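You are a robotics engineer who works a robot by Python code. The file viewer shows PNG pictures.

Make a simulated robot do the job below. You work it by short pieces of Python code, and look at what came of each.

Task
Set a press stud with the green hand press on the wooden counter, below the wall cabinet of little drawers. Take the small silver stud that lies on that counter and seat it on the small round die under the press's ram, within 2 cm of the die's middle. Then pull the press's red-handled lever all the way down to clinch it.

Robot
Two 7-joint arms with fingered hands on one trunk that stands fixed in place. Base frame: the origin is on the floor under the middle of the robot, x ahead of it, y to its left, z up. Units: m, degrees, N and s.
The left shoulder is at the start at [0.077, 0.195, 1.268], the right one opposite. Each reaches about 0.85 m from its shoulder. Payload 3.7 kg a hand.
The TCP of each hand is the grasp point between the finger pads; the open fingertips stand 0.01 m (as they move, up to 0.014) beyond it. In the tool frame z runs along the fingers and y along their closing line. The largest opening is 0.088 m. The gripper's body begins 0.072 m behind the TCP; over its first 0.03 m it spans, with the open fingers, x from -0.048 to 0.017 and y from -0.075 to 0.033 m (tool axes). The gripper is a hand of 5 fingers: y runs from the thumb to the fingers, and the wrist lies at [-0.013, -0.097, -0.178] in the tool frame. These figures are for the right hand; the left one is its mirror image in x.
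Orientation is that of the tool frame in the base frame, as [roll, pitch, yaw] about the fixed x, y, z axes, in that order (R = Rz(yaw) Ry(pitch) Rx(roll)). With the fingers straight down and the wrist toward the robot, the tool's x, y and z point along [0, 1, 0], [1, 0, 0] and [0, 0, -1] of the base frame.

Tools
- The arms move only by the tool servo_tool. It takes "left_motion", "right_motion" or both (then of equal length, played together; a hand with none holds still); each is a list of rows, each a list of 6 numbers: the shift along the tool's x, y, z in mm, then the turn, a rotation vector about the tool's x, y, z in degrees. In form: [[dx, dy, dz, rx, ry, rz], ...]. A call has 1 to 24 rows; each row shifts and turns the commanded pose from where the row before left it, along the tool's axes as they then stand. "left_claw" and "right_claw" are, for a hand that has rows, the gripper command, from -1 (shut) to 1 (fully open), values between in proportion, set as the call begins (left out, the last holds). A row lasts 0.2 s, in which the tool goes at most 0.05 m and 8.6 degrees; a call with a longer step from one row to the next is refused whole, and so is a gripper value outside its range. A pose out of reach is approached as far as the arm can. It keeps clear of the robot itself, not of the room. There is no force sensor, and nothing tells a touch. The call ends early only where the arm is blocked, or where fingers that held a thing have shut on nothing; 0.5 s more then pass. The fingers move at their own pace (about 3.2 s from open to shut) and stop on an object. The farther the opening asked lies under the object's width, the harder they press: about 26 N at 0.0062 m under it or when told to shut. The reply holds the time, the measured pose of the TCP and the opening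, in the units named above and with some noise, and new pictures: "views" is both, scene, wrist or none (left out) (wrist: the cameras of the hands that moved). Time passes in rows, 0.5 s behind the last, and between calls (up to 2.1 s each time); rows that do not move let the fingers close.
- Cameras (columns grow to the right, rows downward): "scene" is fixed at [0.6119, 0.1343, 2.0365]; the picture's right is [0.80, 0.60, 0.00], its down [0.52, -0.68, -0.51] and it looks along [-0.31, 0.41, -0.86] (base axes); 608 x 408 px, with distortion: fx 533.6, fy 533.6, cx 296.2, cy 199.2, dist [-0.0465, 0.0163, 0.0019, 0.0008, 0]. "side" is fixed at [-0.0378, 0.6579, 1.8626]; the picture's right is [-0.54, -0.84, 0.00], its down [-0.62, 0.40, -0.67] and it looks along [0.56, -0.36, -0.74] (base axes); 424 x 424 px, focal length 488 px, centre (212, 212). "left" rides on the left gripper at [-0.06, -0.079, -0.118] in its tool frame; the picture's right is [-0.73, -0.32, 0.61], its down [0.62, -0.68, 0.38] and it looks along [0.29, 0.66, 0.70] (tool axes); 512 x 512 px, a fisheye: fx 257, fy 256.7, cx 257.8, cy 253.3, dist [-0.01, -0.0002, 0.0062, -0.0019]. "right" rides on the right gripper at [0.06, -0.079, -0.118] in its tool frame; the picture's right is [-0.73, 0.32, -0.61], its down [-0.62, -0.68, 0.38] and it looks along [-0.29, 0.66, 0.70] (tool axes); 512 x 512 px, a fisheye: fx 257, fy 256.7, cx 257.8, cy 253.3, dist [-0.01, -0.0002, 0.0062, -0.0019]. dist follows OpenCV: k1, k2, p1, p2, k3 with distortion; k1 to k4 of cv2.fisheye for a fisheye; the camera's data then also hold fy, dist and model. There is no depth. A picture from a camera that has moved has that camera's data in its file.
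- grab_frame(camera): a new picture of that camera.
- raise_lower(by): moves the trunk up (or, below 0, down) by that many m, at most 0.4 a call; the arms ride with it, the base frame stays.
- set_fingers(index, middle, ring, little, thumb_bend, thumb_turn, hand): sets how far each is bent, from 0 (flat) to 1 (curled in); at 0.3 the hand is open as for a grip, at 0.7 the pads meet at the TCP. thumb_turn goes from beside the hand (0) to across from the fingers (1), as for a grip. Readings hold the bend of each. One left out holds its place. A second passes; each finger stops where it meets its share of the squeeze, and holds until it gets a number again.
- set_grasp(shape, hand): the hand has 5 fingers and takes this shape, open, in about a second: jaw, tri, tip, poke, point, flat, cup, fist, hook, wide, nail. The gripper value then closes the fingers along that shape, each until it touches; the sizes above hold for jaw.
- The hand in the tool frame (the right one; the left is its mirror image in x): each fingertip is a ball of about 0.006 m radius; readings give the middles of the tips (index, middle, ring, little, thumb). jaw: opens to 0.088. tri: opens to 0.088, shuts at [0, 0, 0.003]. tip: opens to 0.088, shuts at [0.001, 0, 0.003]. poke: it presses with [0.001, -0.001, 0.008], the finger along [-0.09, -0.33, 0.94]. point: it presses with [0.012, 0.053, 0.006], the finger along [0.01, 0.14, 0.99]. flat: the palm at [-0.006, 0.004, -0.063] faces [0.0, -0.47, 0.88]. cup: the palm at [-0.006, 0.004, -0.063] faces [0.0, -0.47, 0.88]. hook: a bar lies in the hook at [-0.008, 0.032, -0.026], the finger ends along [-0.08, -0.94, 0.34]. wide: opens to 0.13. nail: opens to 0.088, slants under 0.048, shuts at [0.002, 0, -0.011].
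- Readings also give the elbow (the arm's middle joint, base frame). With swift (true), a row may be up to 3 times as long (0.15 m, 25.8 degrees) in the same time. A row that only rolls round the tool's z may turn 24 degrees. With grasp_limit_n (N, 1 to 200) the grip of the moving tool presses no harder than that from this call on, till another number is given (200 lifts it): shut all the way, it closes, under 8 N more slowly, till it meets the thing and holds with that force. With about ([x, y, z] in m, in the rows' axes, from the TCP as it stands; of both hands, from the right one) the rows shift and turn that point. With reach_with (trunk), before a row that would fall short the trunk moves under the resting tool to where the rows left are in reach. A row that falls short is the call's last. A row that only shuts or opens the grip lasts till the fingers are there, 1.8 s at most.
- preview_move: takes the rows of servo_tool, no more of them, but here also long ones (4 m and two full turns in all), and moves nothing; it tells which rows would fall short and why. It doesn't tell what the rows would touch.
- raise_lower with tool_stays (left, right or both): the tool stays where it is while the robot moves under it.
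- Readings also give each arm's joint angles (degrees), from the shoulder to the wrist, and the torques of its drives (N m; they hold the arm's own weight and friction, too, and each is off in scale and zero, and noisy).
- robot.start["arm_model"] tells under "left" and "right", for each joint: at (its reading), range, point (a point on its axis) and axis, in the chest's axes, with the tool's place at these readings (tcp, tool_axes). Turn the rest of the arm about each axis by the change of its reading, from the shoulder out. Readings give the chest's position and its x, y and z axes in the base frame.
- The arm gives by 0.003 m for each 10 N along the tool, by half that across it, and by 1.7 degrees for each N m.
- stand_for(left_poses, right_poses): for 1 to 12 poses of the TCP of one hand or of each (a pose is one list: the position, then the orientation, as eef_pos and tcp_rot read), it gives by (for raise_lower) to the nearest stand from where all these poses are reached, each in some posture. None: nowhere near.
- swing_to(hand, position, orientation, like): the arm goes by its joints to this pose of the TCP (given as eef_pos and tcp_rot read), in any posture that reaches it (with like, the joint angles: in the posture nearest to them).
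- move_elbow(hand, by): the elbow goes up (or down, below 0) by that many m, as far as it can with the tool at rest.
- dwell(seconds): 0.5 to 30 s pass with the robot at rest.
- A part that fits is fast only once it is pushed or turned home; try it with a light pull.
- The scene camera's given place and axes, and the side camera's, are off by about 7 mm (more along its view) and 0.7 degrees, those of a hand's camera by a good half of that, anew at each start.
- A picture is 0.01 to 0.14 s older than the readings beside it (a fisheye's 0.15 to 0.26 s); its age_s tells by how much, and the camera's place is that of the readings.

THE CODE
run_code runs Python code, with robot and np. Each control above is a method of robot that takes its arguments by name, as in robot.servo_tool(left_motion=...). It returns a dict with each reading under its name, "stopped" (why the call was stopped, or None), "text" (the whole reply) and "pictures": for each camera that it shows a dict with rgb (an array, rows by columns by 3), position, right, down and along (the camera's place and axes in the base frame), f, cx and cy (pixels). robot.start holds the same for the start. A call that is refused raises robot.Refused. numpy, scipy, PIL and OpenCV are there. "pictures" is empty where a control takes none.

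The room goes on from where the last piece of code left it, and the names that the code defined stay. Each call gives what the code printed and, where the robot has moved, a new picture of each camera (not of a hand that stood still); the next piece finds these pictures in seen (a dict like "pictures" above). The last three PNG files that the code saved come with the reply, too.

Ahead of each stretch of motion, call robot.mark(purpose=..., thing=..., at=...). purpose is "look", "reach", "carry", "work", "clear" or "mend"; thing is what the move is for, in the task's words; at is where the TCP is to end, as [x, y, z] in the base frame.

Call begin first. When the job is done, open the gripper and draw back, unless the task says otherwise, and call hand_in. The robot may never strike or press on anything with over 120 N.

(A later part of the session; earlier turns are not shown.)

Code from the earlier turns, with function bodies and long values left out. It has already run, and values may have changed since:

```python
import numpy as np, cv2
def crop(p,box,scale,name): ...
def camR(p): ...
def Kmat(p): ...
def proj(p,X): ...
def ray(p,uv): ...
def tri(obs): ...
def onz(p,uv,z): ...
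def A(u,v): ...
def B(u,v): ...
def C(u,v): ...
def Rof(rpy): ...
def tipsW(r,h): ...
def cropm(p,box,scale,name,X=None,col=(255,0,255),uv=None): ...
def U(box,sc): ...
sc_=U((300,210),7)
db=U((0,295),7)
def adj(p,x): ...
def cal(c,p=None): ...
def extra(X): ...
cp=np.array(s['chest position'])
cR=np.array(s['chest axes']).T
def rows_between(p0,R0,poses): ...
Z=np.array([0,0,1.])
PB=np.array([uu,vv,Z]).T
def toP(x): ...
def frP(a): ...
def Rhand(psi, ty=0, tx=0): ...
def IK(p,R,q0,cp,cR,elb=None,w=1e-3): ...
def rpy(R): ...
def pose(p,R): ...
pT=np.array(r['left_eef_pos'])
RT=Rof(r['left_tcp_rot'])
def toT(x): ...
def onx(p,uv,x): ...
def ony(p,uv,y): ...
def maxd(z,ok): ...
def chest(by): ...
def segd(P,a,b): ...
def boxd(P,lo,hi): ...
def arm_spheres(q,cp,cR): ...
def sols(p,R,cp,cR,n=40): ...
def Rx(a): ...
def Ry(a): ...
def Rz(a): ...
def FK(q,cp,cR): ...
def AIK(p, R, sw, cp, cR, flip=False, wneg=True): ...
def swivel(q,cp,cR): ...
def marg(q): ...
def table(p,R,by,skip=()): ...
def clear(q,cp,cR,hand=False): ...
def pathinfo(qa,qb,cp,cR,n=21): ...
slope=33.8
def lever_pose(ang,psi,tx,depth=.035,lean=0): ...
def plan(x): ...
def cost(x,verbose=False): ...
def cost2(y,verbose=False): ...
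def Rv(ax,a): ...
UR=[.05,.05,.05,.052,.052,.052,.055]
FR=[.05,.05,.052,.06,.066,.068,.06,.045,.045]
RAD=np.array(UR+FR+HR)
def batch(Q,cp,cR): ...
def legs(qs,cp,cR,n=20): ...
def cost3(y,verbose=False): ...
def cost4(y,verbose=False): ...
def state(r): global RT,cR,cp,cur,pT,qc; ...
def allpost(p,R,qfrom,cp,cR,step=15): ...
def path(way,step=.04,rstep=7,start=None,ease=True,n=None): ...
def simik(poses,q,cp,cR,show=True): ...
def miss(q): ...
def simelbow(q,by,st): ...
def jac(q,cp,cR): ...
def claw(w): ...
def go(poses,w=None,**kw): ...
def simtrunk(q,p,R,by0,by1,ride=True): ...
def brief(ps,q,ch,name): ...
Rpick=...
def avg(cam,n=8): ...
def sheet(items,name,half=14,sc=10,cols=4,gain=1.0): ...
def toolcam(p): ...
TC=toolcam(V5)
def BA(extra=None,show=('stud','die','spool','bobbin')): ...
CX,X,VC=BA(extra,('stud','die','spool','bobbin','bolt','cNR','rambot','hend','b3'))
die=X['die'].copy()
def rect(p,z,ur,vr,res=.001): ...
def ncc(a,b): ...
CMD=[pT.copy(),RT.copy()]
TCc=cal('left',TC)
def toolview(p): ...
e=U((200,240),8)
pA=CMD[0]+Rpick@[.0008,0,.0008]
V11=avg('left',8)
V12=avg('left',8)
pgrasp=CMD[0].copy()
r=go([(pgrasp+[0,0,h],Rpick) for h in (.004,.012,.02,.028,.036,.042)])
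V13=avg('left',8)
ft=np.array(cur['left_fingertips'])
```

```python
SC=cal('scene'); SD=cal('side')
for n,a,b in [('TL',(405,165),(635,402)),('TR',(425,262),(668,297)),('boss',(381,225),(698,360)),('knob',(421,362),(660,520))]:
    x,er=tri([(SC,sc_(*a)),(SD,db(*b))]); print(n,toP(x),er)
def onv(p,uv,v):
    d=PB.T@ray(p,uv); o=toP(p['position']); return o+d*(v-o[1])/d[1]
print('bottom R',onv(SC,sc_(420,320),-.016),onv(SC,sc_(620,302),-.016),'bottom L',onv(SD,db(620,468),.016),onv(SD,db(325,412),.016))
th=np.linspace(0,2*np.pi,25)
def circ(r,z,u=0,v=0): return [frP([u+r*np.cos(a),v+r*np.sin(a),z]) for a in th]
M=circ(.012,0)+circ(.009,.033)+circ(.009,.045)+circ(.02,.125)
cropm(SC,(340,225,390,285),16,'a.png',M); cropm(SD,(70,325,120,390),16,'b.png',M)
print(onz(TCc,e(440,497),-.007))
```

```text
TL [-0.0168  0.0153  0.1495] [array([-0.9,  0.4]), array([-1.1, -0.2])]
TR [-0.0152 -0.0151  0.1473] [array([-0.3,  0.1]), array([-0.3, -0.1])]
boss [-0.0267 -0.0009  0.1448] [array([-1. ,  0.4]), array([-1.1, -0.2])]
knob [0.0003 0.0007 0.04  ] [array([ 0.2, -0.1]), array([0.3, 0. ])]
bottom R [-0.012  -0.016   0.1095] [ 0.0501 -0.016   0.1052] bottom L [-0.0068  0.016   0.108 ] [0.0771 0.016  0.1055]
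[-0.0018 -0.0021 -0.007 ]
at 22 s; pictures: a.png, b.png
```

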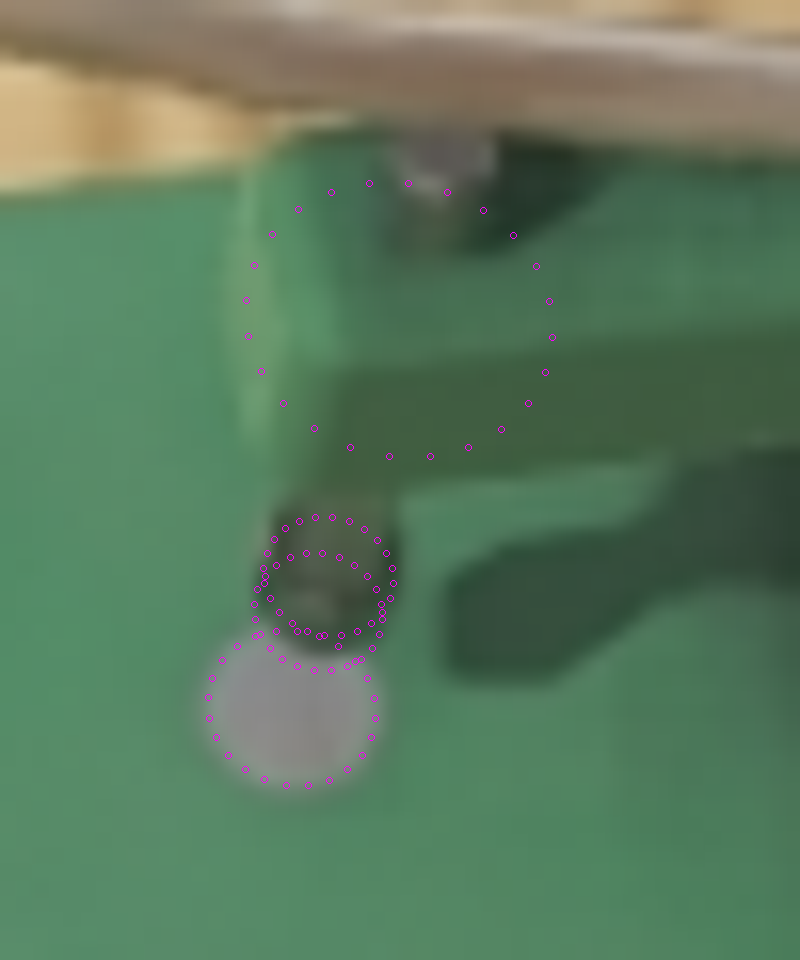

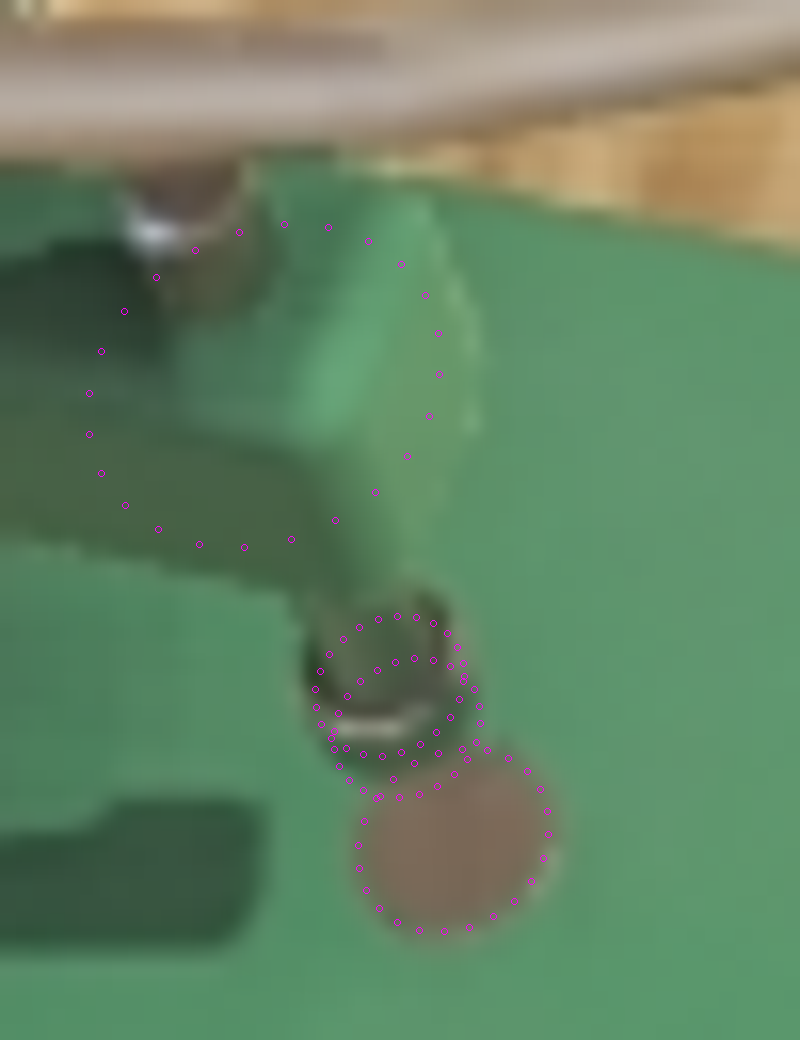

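```python
ST=np.array([-.0018,-.0021,-.007])
def cap(a,b,r,n=5): return [(*(np.array(a)*(1-t)+np.array(b)*t),r) for t in np.linspace(0,1,n)]
HM=np.array(cap([-.008,.022,-.065],[-.005,.034,-.028],.008)+cap([-.005,.034,-.028],[-.004,.02,-.013],.007,3)+cap([-.004,.02,-.013],[-.003,.007,-.0105],.006,3)
 +cap([-.008,-.025,-.075],[-.006,-.032,-.047],.0125)+cap([-.006,-.032,-.045],[-.004,-.03,-.018],.008)+cap([-.004,-.03,-.018],[-.003,-.014,-.0115],.006,3)
 +cap([-.006,.015,-.069],[-.006,-.03,-.1],.011)+cap([.037,.012,-.074],[.037,-.03,-.1],.011)+cap([.009,.022,-.063],[.009,.018,-.024],.007)+cap([.023,.02,-.068],[.023,.016,-.03],.007)+cap([.037,.016,-.073],[.037,.014,-.038],.007)
 +[(.013,-.055,-.122,.041),(-.062,-.085,-.125,.022)])
def handclear(p,R,H=None):
    H=HM if H is None else H
    Pp=toP(p+H[:,:3]@R.T); rr=np.hypot(Pp[:,0],Pp[:,1])
    def cyl(r0,z0,z1): d=np.c_[rr-r0,np.maximum(z0-Pp[:,2],Pp[:,2]-z1)]; return np.linalg.norm(np.maximum(d,0),axis=1)+np.minimum(d.max(1),0)
    return {k:int(1000*(v-H[:,3]).min()) for k,v in dict(ram=np.minimum(cyl(.01,.04,.05),cyl(.008,.05,.17)),head=boxd(Pp,[-.022,-.018,.105],[.13,.018,.15]),col=boxd(Pp,[.078,-.018,0],[.13,.018,.16]),cnt=boxd(Pp,[.068,-.075,0],[.1,0,.1]),plate=boxd(Pp,[-.08,-.09,-.03],[.147,.09,-.001])).items()}
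def sp(P_,R): return (frP(P_)-R@ST,R)
Rplace=Rhand(68,28); ld=np.array([np.cos(np.radians(158)),np.sin(np.radians(158)),0])
WAY=[sp([.035,-.125,.028],Rhand(56,9)),sp([-.025,-.06,.028],Rhand(63,22)),sp(ld*.022+[0,-.004,.02],Rplace)]
ps=path(WAY,step=.025,rstep=5,start=CMD); Q=simik(ps,qc,cp,cR,False)
for (p,R),q in zip(ps,Q): print(toP(p+R@ST),handclear(p,R),np.round(q),np.round(batch(q[None],cp,cR)[2][0][[0,1,4]],3),toP(FK(q,cp,cR)[2][3]))
print(handclear(*sp([0,0,.005],Rplace)),handclear(*sp([0,0,.01],Rplace)))
print(robot.preview_move(left_motion=rows_between(*CMD,ps+[sp([0,0,.005],Rplace)]))['text'])
```

```text
[ 0.0907 -0.1453  0.0193] {'ram': 109, 'head': 82, 'col': 81, 'cnt': 23, 'plate': 40} [ 54.  33.   5.  62. -15. -97.  70.] [0.115 0.102 0.026] [-0.256  -0.0886  0.1158]
[ 0.0696 -0.1393  0.0231] {'ram': 91, 'head': 75, 'col': 80, 'cnt': 23, 'plate': 37} [  47.   32.    8.   73.  -14. -101.   72.] [0.112 0.1   0.03 ] [-0.2716 -0.0723  0.094 ]
[ 0.0486 -0.1315  0.0264] {'ram': 76, 'head': 66, 'col': 76, 'cnt': 19, 'plate': 34} [  41.   32.   11.   82.  -13. -104.   74.] [0.106 0.1   0.033] [-0.2877 -0.0573  0.0759]
[ 0.028  -0.121   0.0287] {'ram': 63, 'head': 55, 'col': 70, 'cnt': 17, 'plate': 31} [  36.   31.   14.   90.  -13. -105.   76.] [0.103 0.099 0.035] [-0.3052 -0.0427  0.0598]
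[ 0.0085 -0.1072  0.0298] {'ram': 54, 'head': 42, 'col': 69, 'cnt': 34, 'plate': 29} [  30.   30.   18.   98.  -13. -106.   78.] [0.103 0.096 0.036] [-0.3244 -0.0282  0.0452]
[-0.0083 -0.0907  0.0299] {'ram': 40, 'head': 35, 'col': 73, 'cnt': 52, 'plate': 28} [  25.   29.   21.  104.  -13. -106.   79.] [0.101 0.088 0.036] [-0.3443 -0.0144  0.0329]
[-0.0206 -0.0718  0.029 ] {'ram': 20, 'head': 24, 'col': 79, 'cnt': 67, 'plate': 27} [  21.   28.   25.  109.  -13. -104.   81.] [0.089 0.082 0.035] [-0.3636 -0.002   0.0233]
[-0.0267 -0.0513  0.0271] {'ram': 4, 'head': 15, 'col': 85, 'cnt': 75, 'plate': 25} [  17.   27.   29.  111.  -13. -102.   82.] [0.078 0.076 0.034] [-0.3792  0.0085  0.0172]
[-0.0266 -0.0295  0.0246] {'ram': 0, 'head': 17, 'col': 87, 'cnt': 77, 'plate': 23} [ 15.  26.  33. 112. -12. -99.  83.] [0.068 0.07  0.031] [-0.3895  0.0173  0.0145]
[-0.0229 -0.0071  0.0216] {'ram': 8, 'head': 20, 'col': 85, 'cnt': 77, 'plate': 20} [ 13.  26.  36. 111. -11. -96.  84.] [0.061 0.061 0.028] [-0.397   0.0246  0.0132]
[-0.0204  0.0042  0.02  ] {'ram': 14, 'head': 20, 'col': 84, 'cnt': 77, 'plate': 18} [ 12.  26.  37. 111. -11. -94.  84.] [0.059 0.058 0.026] [-0.4001  0.0279  0.0129]
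{'ram': 10, 'head': 17, 'col': 63, 'cnt': 57, 'plate': 3} {'ram': 10, 'head': 14, 'col': 63, 'cnt': 57, 'plate': 8}
every row is in reach
left fingertips at the last pose, as now bent (base frame): [[0.435, 0.631, 0.917], [0.414, 0.612, 0.946], [0.401, 0.604, 0.945], [0.392, 0.599, 0.943], [0.443, 0.611, 0.919]]
at 22 s; pictures: scene, side
```

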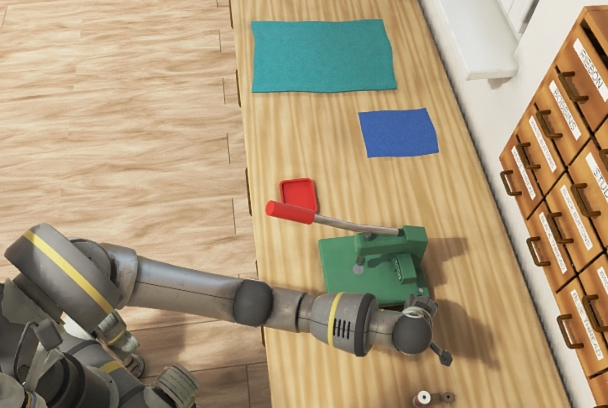

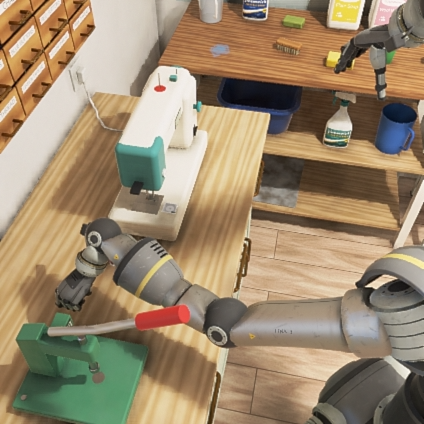

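```python
Rplace=Rhand(72,26); ld=np.array([np.cos(np.radians(162)),np.sin(np.radians(162)),0])
WAY=[sp([.025,-.125,.026],Rhand(58,9)),sp([-.04,-.06,.025],Rhand(68,22)),sp([-.037,-.012,.02],Rplace),sp(ld*.02+[0,-.003,.017],Rplace)]
ps=path(WAY,step=.024,rstep=5,start=CMD); Q=np.array(simik(ps,qc,cp,cR,False))
fine=path(WAY,step=.024,rstep=5,start=CMD,n=60); hc_=[handclear(*a) for a in fine]; mins={k:min(h[k] for h in hc_) for k in hc_[0]}; print(mins,handclear(*sp([0,0,.005],Rplace)))
def armonly(Q):
    global RAD
    keep=RAD.copy(); RAD=np.array(UR+FR+[-1]*5); d=batch(np.atleast_2d(Q),cp,cR)[2].min(0); RAD=keep; return np.round(d,3)
qf=simik([sp([0,0,.003],Rplace)],Q[-1],cp,cR,False)[-1]; ac=armonly(np.r_[Q,[qf]]); print(ac)
if min(mins.values())>=10 and ac.min()>.02:
    r=go(ps+[ps[-1]]); print(r['left_fingertips']); r14=cur
    V14=avg('left',8); ft=np.array(cur['left_fingertips']); DV14=avg('side',6)
    cropm(cal('left',V14),(170,200,370,400),5,'a.png',circ(.0125,0)+circ(.01,.04)+[die])
    cropm(cal('side',DV14),(60,320,164,424),9,'b.png',np.r_[tipsW(cur,'left'),[die]])
```

```text
{'ram': 15, 'head': 20, 'col': 75, 'cnt': 19, 'plate': 15} {'ram': 8, 'head': 15, 'col': 64, 'cnt': 58, 'plate': 3}
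[0.062 0.058 0.056 0.11  0.029 0.115 0.339 0.136]
t 25.1 stopped None tcp [0.4234 0.6144 0.9185] P [-0.0145  0.0056  0.0092] [179.8, 25.8, -153.3] w 0.0081 
   q [ 13.9  27.4  34.9 107.5 -13.3 -96.8  87.2] sw 22 tq [5.28, 12.97, 3.57, 8.27, -0.33, 0.4, 0.22] chest [0.0921 0.0004 1.2171] 
   clear [0.063 0.058 0.004 0.069 0.021 0.269 0.386 0.186]
   err mm [ 1.1  2.4 -0.7] deg [ 0.07  0.26 -0.21]
[[-0.0034, 0.0074, -0.0101], [0.0071, -0.0022, -0.0482], [0.0212, -0.0038, -0.0544], [0.0309, -0.0049, -0.0579], [-0.003, -0.0137, -0.0114]]
at 25 s; pictures: scene, left, side, a.png, b.png
```

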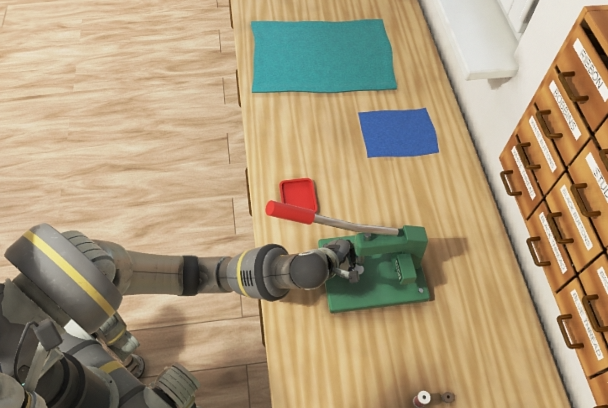

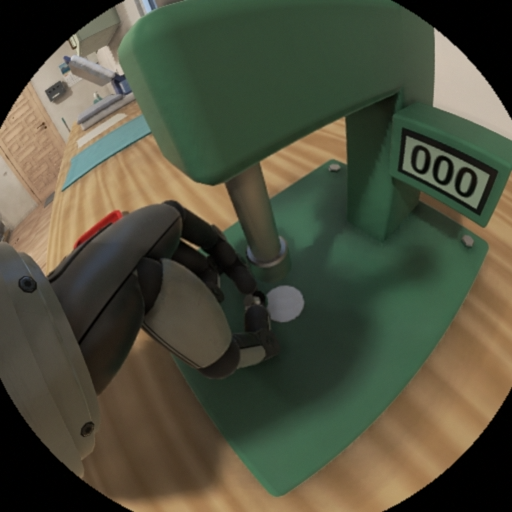

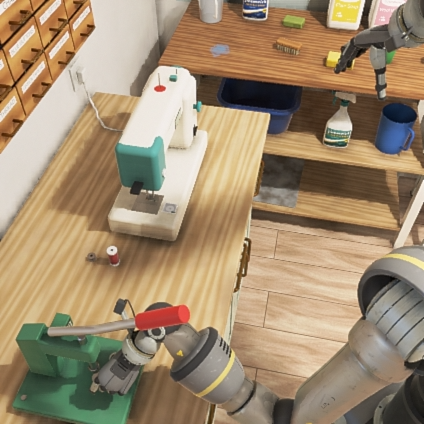

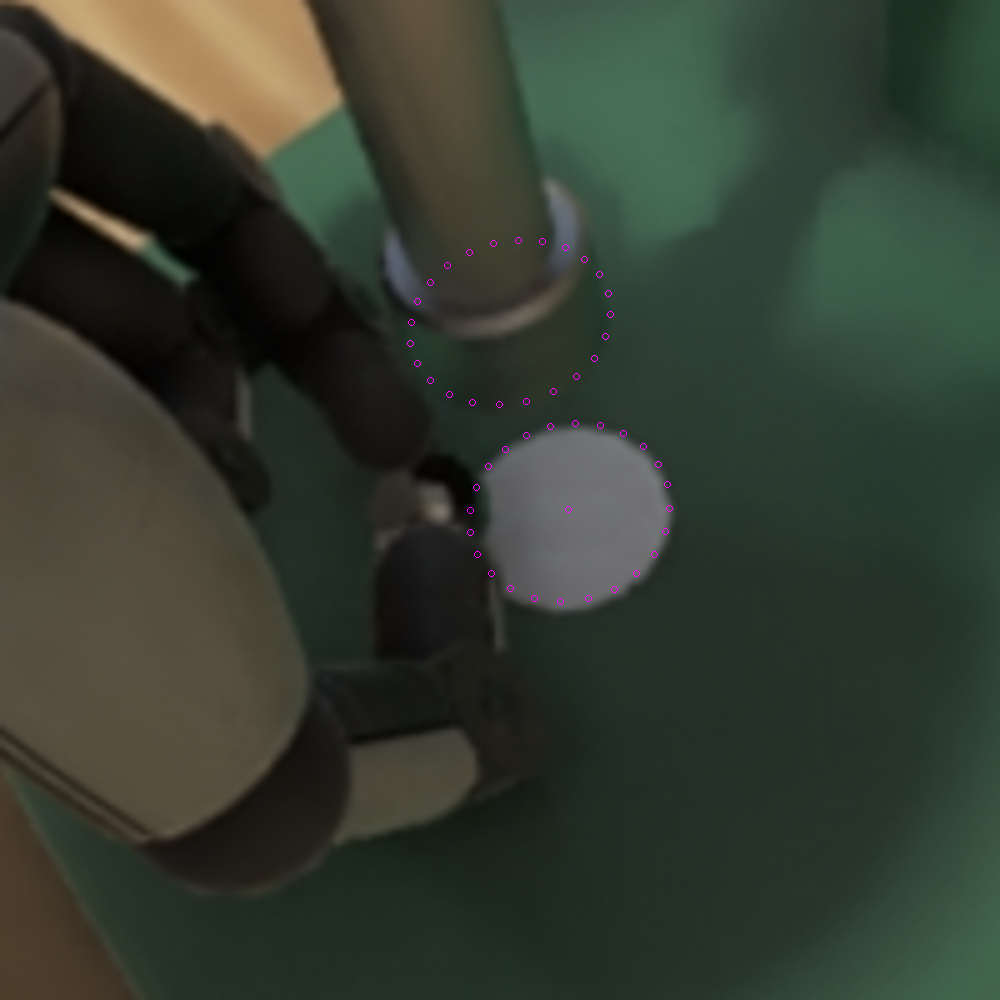

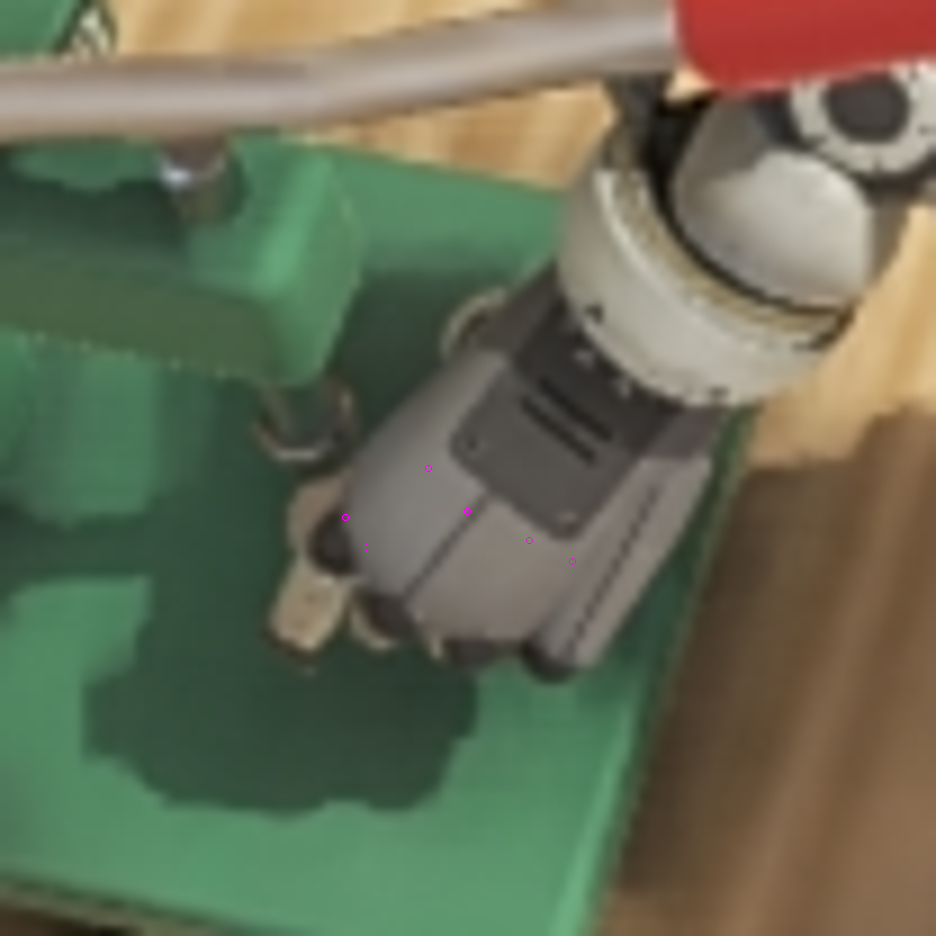

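```python
def worldcam(p,R):
    q=dict(TCc); q['position']=p+R@TCc['position']; q['right'],q['down'],q['along']=(R@camR(TCc)).T; return q
g14=U((170,200),5)
pm=np.mean([pT,FK(qc,cp,cR)[0],V14['position']-RT@TC['position']],0); print(pT,FK(qc,cp,cR)[0],V14['position']-RT@TC['position'])
dm=onz(worldcam(pm,RT),g14(569,519),.9075); print('die',dm,die)
tgt=np.r_[dm[:2],.9120]+PB@ld*.0007
delta=tgt-(pm+RT@ST); print(delta)
pA=CMD[0].copy(); dh=np.r_[delta[:2],0]; dz=Z*delta[2]
r=go([(pA+dh*a+dz*b,Rplace) for a,b in [(.3,.15),(.65,.35),(.92,.6),(1,.82),(1,1),(1,1)]]); print(r['left_fingertips']); r15=cur
V15=avg('left',8); ft=np.array(cur['left_fingertips']); print(pT,FK(qc,cp,cR)[0],V15['position']-RT@TC['position'])
cropm(toolview(V15),(170,200,320,370),6,'a.png',[ft[0],ft[4],ST])
```

```text
[0.4234 0.6144 0.9185] [0.4247 0.6151 0.9168] [0.4247 0.6139 0.9185]
die [0.437  0.6199 0.9075] [0.4376 0.6206 0.9093]
[ 0.0124  0.0077 -0.013 ]
t 26.4 stopped None tcp [0.4364 0.622  0.9046] P [ 0.0001  0.0018 -0.0047] [179.7, 25.8, -153.4] w 0.008 
   q [ 15.4  27.3  33.6 103.5 -14.2 -94.   88.2] sw 22 tq [5.18, 12.31, 4.02, 8.81, -0.3, 0.39, 0.26] chest [0.0921 0.0004 1.2171] 
   clear [0.077 0.063 0.01  0.057 0.007 0.263 0.384 0.173]
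   err mm [ 1.7  2.4 -1.6] deg [ 0.15  0.3  -0.27]
[[-0.0034, 0.0074, -0.0101], [0.0071, -0.0022, -0.0482], [0.0212, -0.0038, -0.0544], [0.0309, -0.0049, -0.0579], [-0.003, -0.0137, -0.0114]]
[0.4364 0.622  0.9046] [0.4368 0.6209 0.9034] [0.4368 0.6207 0.9047]
at 26 s; pictures: scene, left, side, a.png
```

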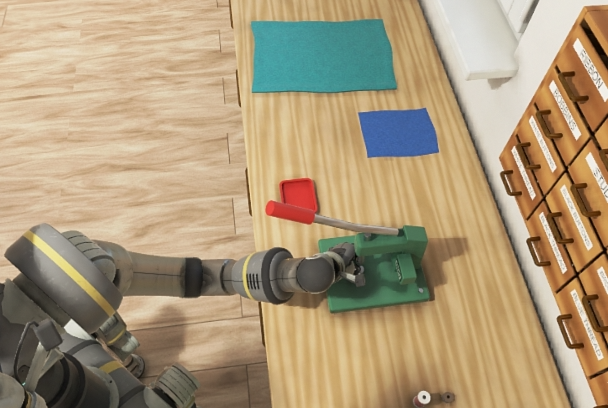

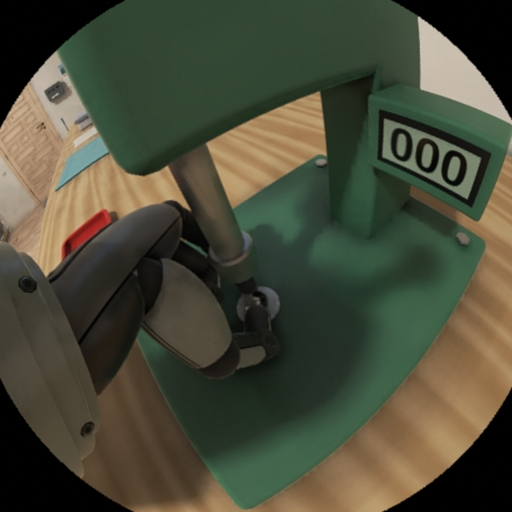

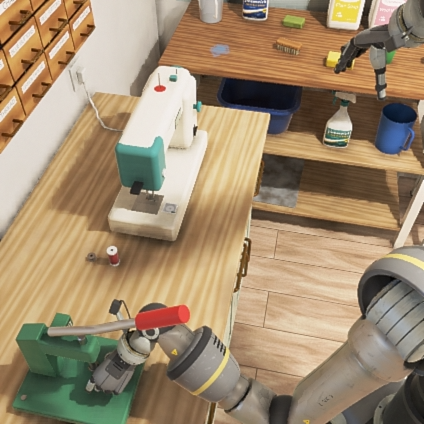

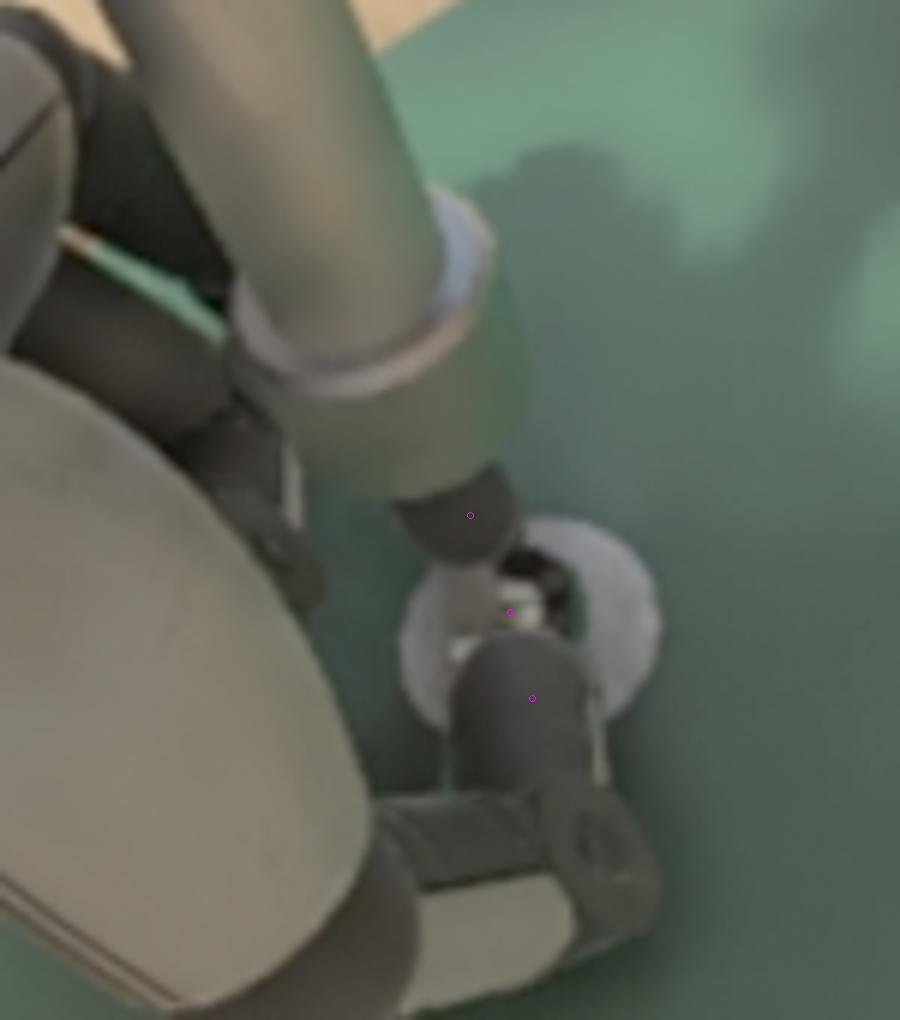

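```python
pclear=sp(ld*.045+[0,0,.025],Rplace)[0]
robot.mark(purpose="clear",thing="small silver stud",at=[float(a) for a in pclear])
pA=CMD[0].copy()
r=go([(pA,Rplace)]*2,w=.03); print(r['left_fingertips']); r16=cur
V16=avg('left',8); ft=np.array(cur['left_fingertips'])
cropm(toolview(V16),(170,200,320,370),6,'a.png',[ft[0],ft[4],ST])
```

```text
t 28.0 stopped None tcp [0.4363 0.6219 0.9046] P [-0.      0.0018 -0.0047] [179.8, 25.8, -153.3] w 0.0302 
   q [ 15.4  27.3  33.7 103.5 -14.2 -94.   88.2] sw 22 tq [5.5, 12.84, 3.67, 8.83, -0.28, 0.31, 0.24] chest [0.0921 0.0004 1.2171] 
   clear [0.076 0.063 0.01  0.057 0.008 0.263 0.384 0.173]
   err mm [ 1.6  2.3 -1.6] deg [ 0.07  0.26 -0.21]
[[-0.0013, 0.0216, -0.0119], [0.0074, -0.0033, -0.0403], [0.0209, -0.0057, -0.0467], [0.0307, -0.0079, -0.0536], [-0.0008, -0.0217, -0.0125]]
at 28 s; pictures: scene, left, side, a.png
```

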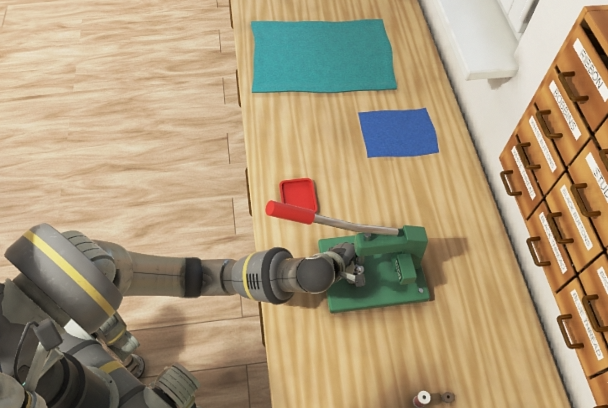

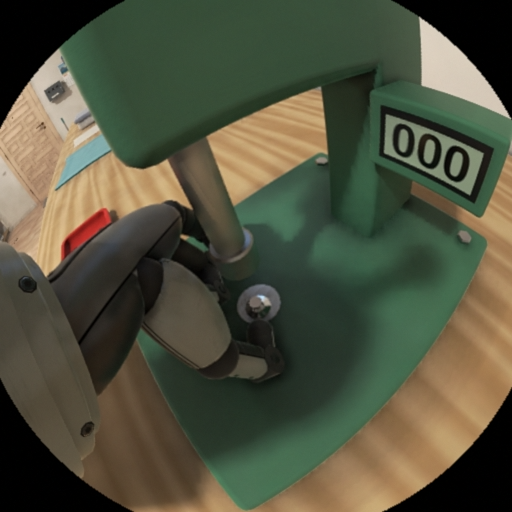

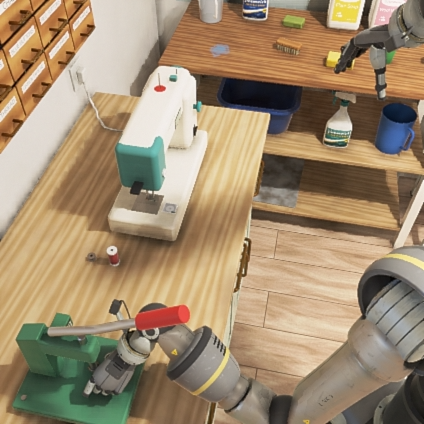

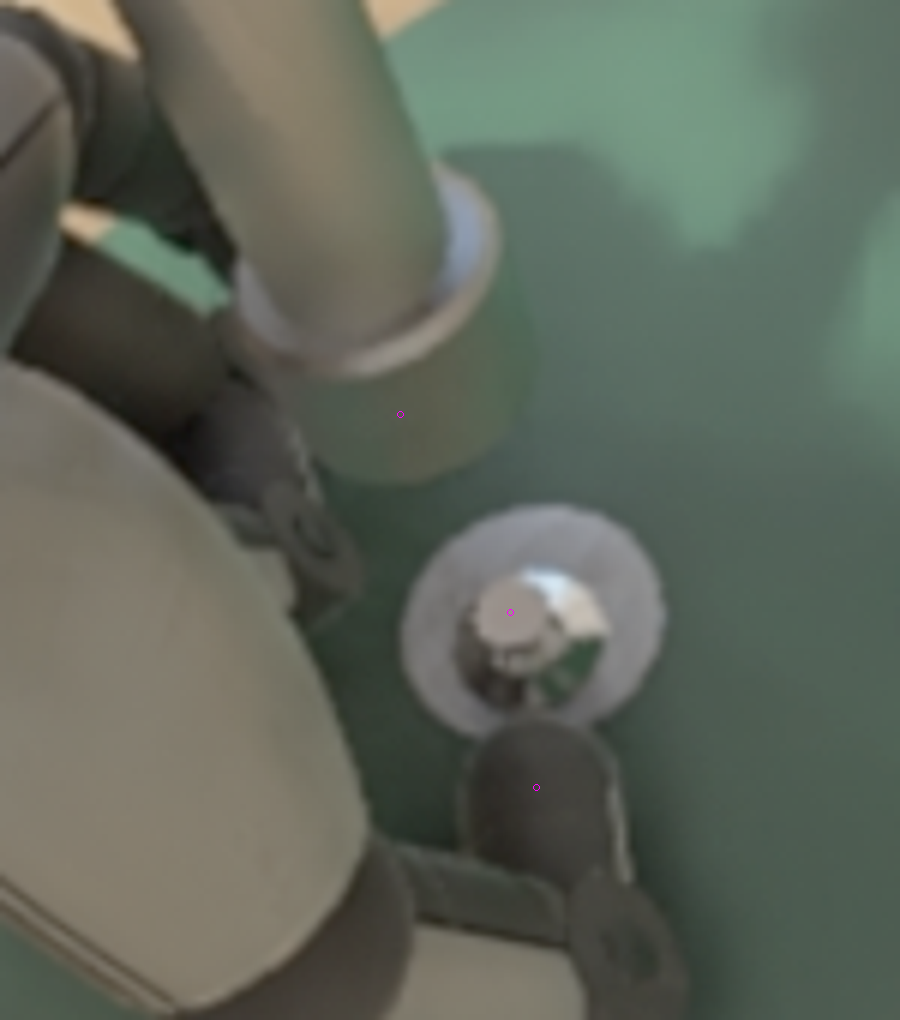

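```python
hs,he=toP(X['hstart']),toP(X['hend']); print(hs,he,np.degrees(np.arctan2(he[2]-hs[2],hs[0]-he[0])))
print('handle dia',(A(0,232)[1]-A(0,152)[1])/533.6*np.linalg.norm(X['hend']-SC['position']),(B(0,265)[1]-B(0,172)[1])/488*((X['hend']-SD['position'])@SD['along']))
hmid=(hs+he)/2; GP=np.array([.013,.001,-.048])
def lever_pose(ang,psi=-90,tx=35,piv=np.array([.10,0,.15]),back=0):
    c=piv+Ry(np.radians(-ang))@(hmid-piv); R=PB@Ry(np.radians(slope-ang))@PB.T@Rhand(psi,0,tx)
    return frP(c)-R@(GP+[0,0,back]),R
HJ=np.array(cap([-.008,.022,-.065],[-.005,.049,.002],.008,7)+cap([.009,.022,-.063],[.009,.05,.003],.008,7)+cap([.023,.02,-.068],[.023,.05,0],.008,7)+cap([.037,.016,-.073],[.036,.048,-.016],.008,7)
 +cap([-.008,-.025,-.075],[-.006,-.035,-.047],.0125)+cap([-.006,-.036,-.045],[0,-.05,.001],.008)
 +cap([-.006,.015,-.069],[-.006,-.03,-.1],.011)+cap([.037,.012,-.074],[.037,-.03,-.1],.011)+[(.013,-.055,-.122,.041),(-.062,-.085,-.125,.022)])
def levclear(p,R,H,ang=0,piv=np.array([.10,0,.15])):
    Pp=toP(p+H[:,:3]@R.T); Pp=(Pp-piv)@Ry(np.radians(-ang))+piv
    return int(1000*(np.minimum(segd(Pp,hs,he)-.014,np.minimum(segd(Pp,hs,np.array([-.029,0,.206])),segd(Pp,np.array([.064,0,.165]),np.array([-.029,0,.206])))-.008)-H[:,3]).min())
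W1=[sp(ld*.02+[0,0,.013],Rplace),sp([-.05,.035,.04],Rhand(60,22))]
ps1=path(W1,step=.022,start=CMD); Q1=simik(ps1,qc,cp,cR,False)
for (p,R),q in zip(ps1,Q1): print(toP(p),handclear(p,R),np.round(q),armonly(q)[[0,1,4]])
print('jaw there',handclear(*ps1[-1],HJ))
W2=[(frP([-.055,.11,.12]),Rhand(-5,8,20)),(frP([-.09,.11,.26]),PB@Ry(.33)@PB.T@Rhand(-62,0,35)),lever_pose(0,back=.095),lever_pose(0,back=.045)]
ps2=path(W2,step=.036,rstep=8.2,start=ps1[-1]); Q2=simik(ps2,Q1[-1],cp,cR,False); print(len(ps2))
for (p,R),q in zip(ps2,Q2): print(toP(p),min(handclear(p,R,HJ).values()),levclear(p,R,HJ),np.round(q),armonly(q)[[0,1,4]])
ps3=[lever_pose(0,back=.02)]+[lever_pose(a) for a in range(0,46,5)]; Q3=simik(ps3,Q2[-1],cp,cR,False)
for (p,R),q in zip(ps3,Q3): print(toP(p),np.round(q),armonly(q)[4],FK(q,cp,cR)[2][3])
print('tray',toP(onz(SC,(299,193),.9)))
```

```text
[-0.1162  0.0005  0.2672] [-0.1933  0.0007  0.3187] 33.73517030647943
handle dia 0.027961460720253278 0.027767095714564996
[-0.0097  0.0042  0.0011] {'ram': 17, 'head': 21, 'col': 76, 'cnt': 70, 'plate': 6} [ 14.  27.  35. 106. -14. -96.  88.] [0.069 0.061 0.033]
[-0.0224  0.0111  0.0098] {'ram': 20, 'head': 23, 'col': 89, 'cnt': 83, 'plate': 15} [ 12.  27.  37. 110. -12. -97.  85.] [0.058 0.056 0.041]
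[-0.0334  0.0203  0.0189] {'ram': 27, 'head': 28, 'col': 99, 'cnt': 95, 'plate': 24} [  9.  28.  40. 113.  -7. -98.  81.] [0.045 0.047 0.051]
[-0.0433  0.0308  0.0282] {'ram': 38, 'head': 38, 'col': 110, 'cnt': 107, 'plate': 34} [  7.  29.  43. 116.  -3. -98.  76.] [0.034 0.039 0.06 ]
[-0.0481  0.0363  0.0328] {'ram': 45, 'head': 43, 'col': 115, 'cnt': 113, 'plate': 38} [  5.  29.  45. 117.  -0. -98.  74.] [0.03  0.036 0.066]
jaw there {'ram': 55, 'head': 43, 'col': 105, 'cnt': 107, 'plate': 17}
22
[-0.0483  0.041   0.0372] 23 41 [  3.  30.  46. 117.   2. -96.  71.] [0.031 0.037 0.07 ]
[-0.0486  0.0503  0.0459] 34 41 [ -0.  30.  49. 119.   7. -92.  65.] [0.034 0.041 0.079]
[-0.049   0.0595  0.0549] 40 41 [ -4.  31.  53. 119.  12. -87.  59.] [0.04  0.048 0.088]
[-0.0496  0.0685  0.0642] 48 43 [ -8.  32.  56. 120.  18. -82.  52.] [0.048 0.058 0.097]
[-0.0502  0.0774  0.074 ] 56 45 [-11.  33.  60. 119.  24. -78.  44.] [0.058 0.07  0.107]
[-0.051   0.0861  0.0844] 65 47 [-14.  34.  64. 118.  32. -73.  36.] [0.07  0.083 0.117]
[-0.0521  0.0946  0.0956] 73 54 [-18.  35.  67. 117.  39. -70.  28.] [0.083 0.098 0.128]
[-0.0535  0.1027  0.1077] 74 62 [-21.  36.  71. 115.  48. -67.  18.] [0.097 0.113 0.139]
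[-0.0551  0.1104  0.1208] 76 73 [-23.  37.  74. 113.  56. -66.   8.] [0.112 0.129 0.15 ]
[-0.0571  0.1176  0.1351] 77 87 [-24.  39.  78. 108.  68. -67.  -2.] [0.136 0.152 0.158]
[-0.0598  0.1236  0.1508] 80 92 [-25.  42.  82. 103.  79. -71. -11.] [0.159 0.175 0.166]
[-0.0633  0.1277  0.1684] 84 88 [-24.  45.  85.  97.  87. -76. -19.] [0.179 0.196 0.173]
[-0.0679  0.129   0.188 ] 91 84 [-24.  49.  87.  91.  94. -82. -25.] [0.185 0.209 0.181]
[-0.0738  0.1268  0.2099] 102 78 [-24.  53.  89.  86. 100. -89. -29.] [0.185 0.21  0.186]
[-0.0814  0.1204  0.2345] 113 71 [-24.  57.  90.  82. 106. -95. -32.] [0.183 0.207 0.193]
[-0.0907  0.109   0.262 ] 128 63 [ -23.   61.   91.   78.  111. -100.  -32.] [0.177 0.202 0.203]
[-0.102   0.0924  0.2914] 146 54 [ -23.   65.   91.   76.  117. -104.  -28.] [0.168 0.194 0.21 ]
[-0.115   0.0722  0.3171] 167 54 [ -22.   68.   90.   75.  124. -107.  -24.] [0.157 0.183 0.217]
[-0.1291  0.0504  0.3328] 183 52 [ -21.   69.   86.   75.  132. -107.  -20.] [0.145 0.17  0.219]
[-0.1441  0.0289  0.332 ] 186 44 [ -21.   69.   82.   78.  139. -106.  -19.] [0.13  0.152 0.215]
[-0.1595  0.0092  0.3117] 177 29 [ -21.   64.   80.   86.  139. -102.  -18.] [0.119 0.141 0.202]
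[-0.1673 -0.0003  0.2977] 171 20 [ -21.   62.   78.   89.  139. -100.  -19.] [0.115 0.137 0.196]
[-0.1787 -0.0146  0.2807] [-21.  59.  76.  95. 138. -97. -19.] 0.189 [0.0366 0.4949 1.0852]
[-0.1878 -0.0261  0.2671] [-21.  56.  75.  98. 137. -95. -19.] 0.181 [0.0299 0.4882 1.0743]
[-0.1969 -0.0261  0.2415] [-21.  52.  74. 102. 134. -95. -24.] 0.171 [0.0193 0.4753 1.0555]
[-0.2037 -0.0261  0.2153] [-20.  48.  73. 105. 131. -95. -30.] 0.163 [0.0103 0.4611 1.0376]
[-0.2083 -0.0261  0.1886] [-20.  44.  72. 107. 128. -95. -36.] 0.15 [0.003  0.4461 1.0206]
[-0.2105 -0.0261  0.1616] [-19.  40.  71. 108. 125. -95. -43.] 0.137 [-0.0025  0.4307  1.005 ]
[-0.2103 -0.0261  0.1345] [-18.  36.  70. 109. 122. -95. -50.] 0.122 [-0.0059  0.4154  0.9906]
[-0.2077 -0.0261  0.1075] [-17.  33.  68. 108. 118. -95. -58.] 0.108 [-0.0073  0.4008  0.9778]
[-0.2029 -0.0261  0.0808] [-16.  30.  66. 107. 115. -95. -66.] 0.091 [-0.0066  0.3874  0.9664]
[-0.1957 -0.0261  0.0547] [-15.  28.  65. 105. 112. -95. -74.] 0.075 [-0.0037  0.3759  0.9565]
[-0.1863 -0.0261  0.0293] [-13.  26.  63. 103. 109. -94. -82.] 0.059 [0.0013 0.3667 0.9481]
tray [-0.1045  0.2245 -0.0093]
at 28 s; pictures: none, as the robot has not moved
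```

```python
W1=[sp(ld*.02+[0,0,.013],Rplace),sp([-.042,.035,.036],Rhand(58,19))]
ps1=path(W1,step=.022,start=CMD)
W2=[(frP([-.055,.10,.12]),Rhand(-5,8,20)),(frP([-.092,.10,.26]),PB@Ry(.33)@PB.T@Rhand(-62,0,35)),lever_pose(0,back=.09),lever_pose(0,back=.035)]
ps2=path(W2,step=.036,rstep=8.2,start=ps1[-1])
Q=np.array(simik(ps1+ps2,qc,cp,cR,False))
c1=min(min(handclear(*a).values()) for a in ps1); c2=min(min(min(handclear(*a,HJ).values()),levclear(*a,HJ)) for a in ps1[-1:]+ps2); ac=armonly(Q)
pv=robot.preview_move(left_motion=rows_between(*CMD,ps1[-1:]+ps2[1::2]+[lever_pose(a) for a in range(0,41,10)]))['text']
print(c1,c2,ac,len(ps2),pv)
if c1>=5 and c2>=10 and ac.min()>.03 and 'every row' in pv:
    robot.mark(purpose="clear",thing="small silver stud",at=[float(a) for a in ps1[-1][0]])
    r=go(ps1)
    assert not r['stopped']
    robot.mark(purpose="reach",thing="red-handled lever",at=[float(a) for a in lever_pose(0)[0]])
    r=robot.set_grasp(shape='jaw',hand='left'); state(r)
    r=go(ps2,w=.088); print(r['left_fingertips']); r17=cur
    V17=avg('left',4); SV17=avg('scene',4); DV17=avg('side',4)
    cropm(cal('scene',SV17),(200,130,440,320),4.5,'a.png',tipsW(cur,'left'))
    cropm(cal('side',DV17),(0,250,240,424),4.5,'b.png',tipsW(cur,'left'))
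```

```text
6 14 [0.024 0.029 0.066 0.155 0.033 0.268 0.385 0.243] 22 every row is in reach
left fingertips at the last pose, as now bent (base frame): [[0.323, 0.456, 0.984], [0.303, 0.487, 0.995], [0.308, 0.501, 1.001], [0.311, 0.51, 1.007], [0.3, 0.484, 0.961]]
at 28 s; pictures: scene, side
```

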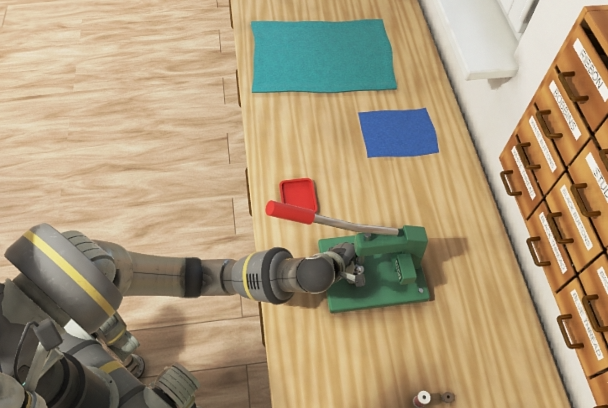

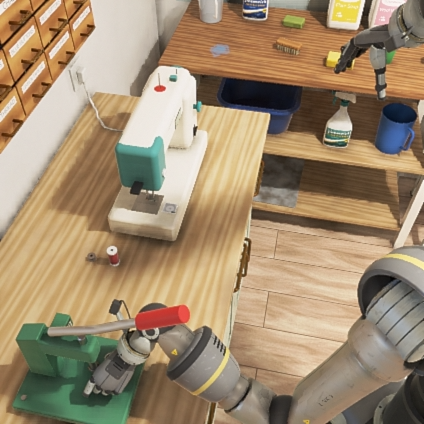

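```python
W1=[sp(ld*.02+[0,0,.013],Rhand(68,26)),sp([-.042,.037,.035],Rhand(50,25))]
ps1=path(W1,step=.022,start=CMD)
W2=[(frP([-.055,.10,.12]),Rhand(-10,10,20)),(frP([-.092,.10,.26]),PB@Ry(.33)@PB.T@Rhand(-62,0,35)),lever_pose(0,back=.09),lever_pose(0,back=.035)]
ps2=path(W2,step=.036,rstep=8.2,start=ps1[-1])
Q=np.array(simik(ps1+ps2,qc,cp,cR,False))
c1=min(min(handclear(*a).values()) for a in ps1); c2=min(min(min(handclear(*a,HJ).values()),levclear(*a,HJ)) for a in ps1[-1:]+ps2); ac=armonly(Q)
sd_=min((np.linalg.norm(p+np.array([[-.001,.0216,-.012],[-.001,-.0217,-.0125]])@R.T-(die-[0,0,.001]),axis=1)).min() for p,R in path(W1,step=.022,start=CMD,n=40))
rw=np.array(rows_between(*ps1[-1],ps2))
pv=robot.preview_move(left_motion=rows_between(*CMD,ps1[-1:]+ps2[1::2]+[lever_pose(a) for a in range(0,41,10)]))['text']
print(c1,c2,ac,len(ps2),sd_,np.linalg.norm(rw[:,:3],axis=1).max(),np.linalg.norm(rw[:,3:],axis=1).max(),pv)
if c1>=4 and c2>=10 and ac.min()>.03 and 'every row' in pv and sd_>.02:
    robot.mark(purpose="clear",thing="small silver stud",at=[float(a) for a in ps1[-1][0]])
    r=go(ps1)
    assert not r['stopped']
    robot.mark(purpose="reach",thing="red-handled lever",at=[float(a) for a in lever_pose(0)[0]])
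    r=robot.set_grasp(shape='jaw',hand='left'); state(r)
    r=go(ps2,w=.088); print(r['left_fingertips']); r17=cur
    V17=avg('left',4); SV17=avg('scene',4); DV17=avg('side',4)
    cropm(cal('scene',SV17),(200,130,440,320),4.5,'a.png',tipsW(cur,'left'))
    cropm(cal('side',DV17),(0,250,240,424),4.5,'b.png',tipsW(cur,'left'))
```

```text
7 11 [0.042 0.047 0.067 0.159 0.034 0.273 0.385 0.243] 21 0.024992468957371793 33.862862842378945 7.644893076315625 every row is in reach
left fingertips at the last pose, as now bent (base frame): [[0.323, 0.456, 0.984], [0.303, 0.487, 0.995], [0.308, 0.501, 1.001], [0.311, 0.51, 1.007], [0.3, 0.484, 0.961]]
t 29.4 stopped None tcp [0.382  0.6202 0.9376] P [-0.0396  0.039   0.0283] [180.0, 24.9, -175.4] w 0.0305 
   q [  0.7  29.4  48.4 115.1   9.7 -88.1  67.8] sw 29 tq [2.53, 13.24, 4.7, 8.05, -0.22, 0.34, 0.26] chest [0.0915 0.0004 1.2177] 
   clear [0.043 0.042 0.024 0.094 0.04  0.318 0.398 0.196]
   err mm [-0.9  0.9  0.4] deg [-0.01  0.1  -0.4 ]
t 30.3 stopped None tcp [0.3822 0.6201 0.9373] P [-0.0396  0.0388  0.028 ] [-180.0, 24.9, -175.3] w 0.0762 
   q [  0.7  29.4  48.3 115.1   9.5 -88.1  67.9] sw 29 tq [2.6, 13.19, 4.77, 8.14, -0.21, 0.42, 0.18] chest [0.0916 0.0004 1.2177] 
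   clear [0.043 0.042 0.024 0.094 0.04  0.318 0.397 0.196]
t 35.0 stopped None tcp [0.3215 0.4998 1.2009] P [-0.1675 -0.0033  0.2916] [145.2, 33.9, 44.8] w 0.0805 
   q [-23.6  61.6  77.8  90.1 139.5 -98.8 -20.5] sw 46 tq [1.3, 16.18, 6.95, 3.84, 0.41, 0.45, 0.17] chest [0.0923 0.0005 1.2171] 
   clear [-0.005  0.016  0.151  0.259  0.2    0.324  0.393  0.26 ]
   err mm [1.1 4.9 0.8] deg [ 0.05  0.19 -0.31]
[[-0.0049, 0.0498, 0.0021], [0.0092, 0.0497, 0.0033], [0.0235, 0.05, 0.0004], [0.0359, 0.0481, -0.0167], [0.0003, -0.05, 0.0012]]
at 36 s; pictures: scene, left, side, a.png, b.png
```

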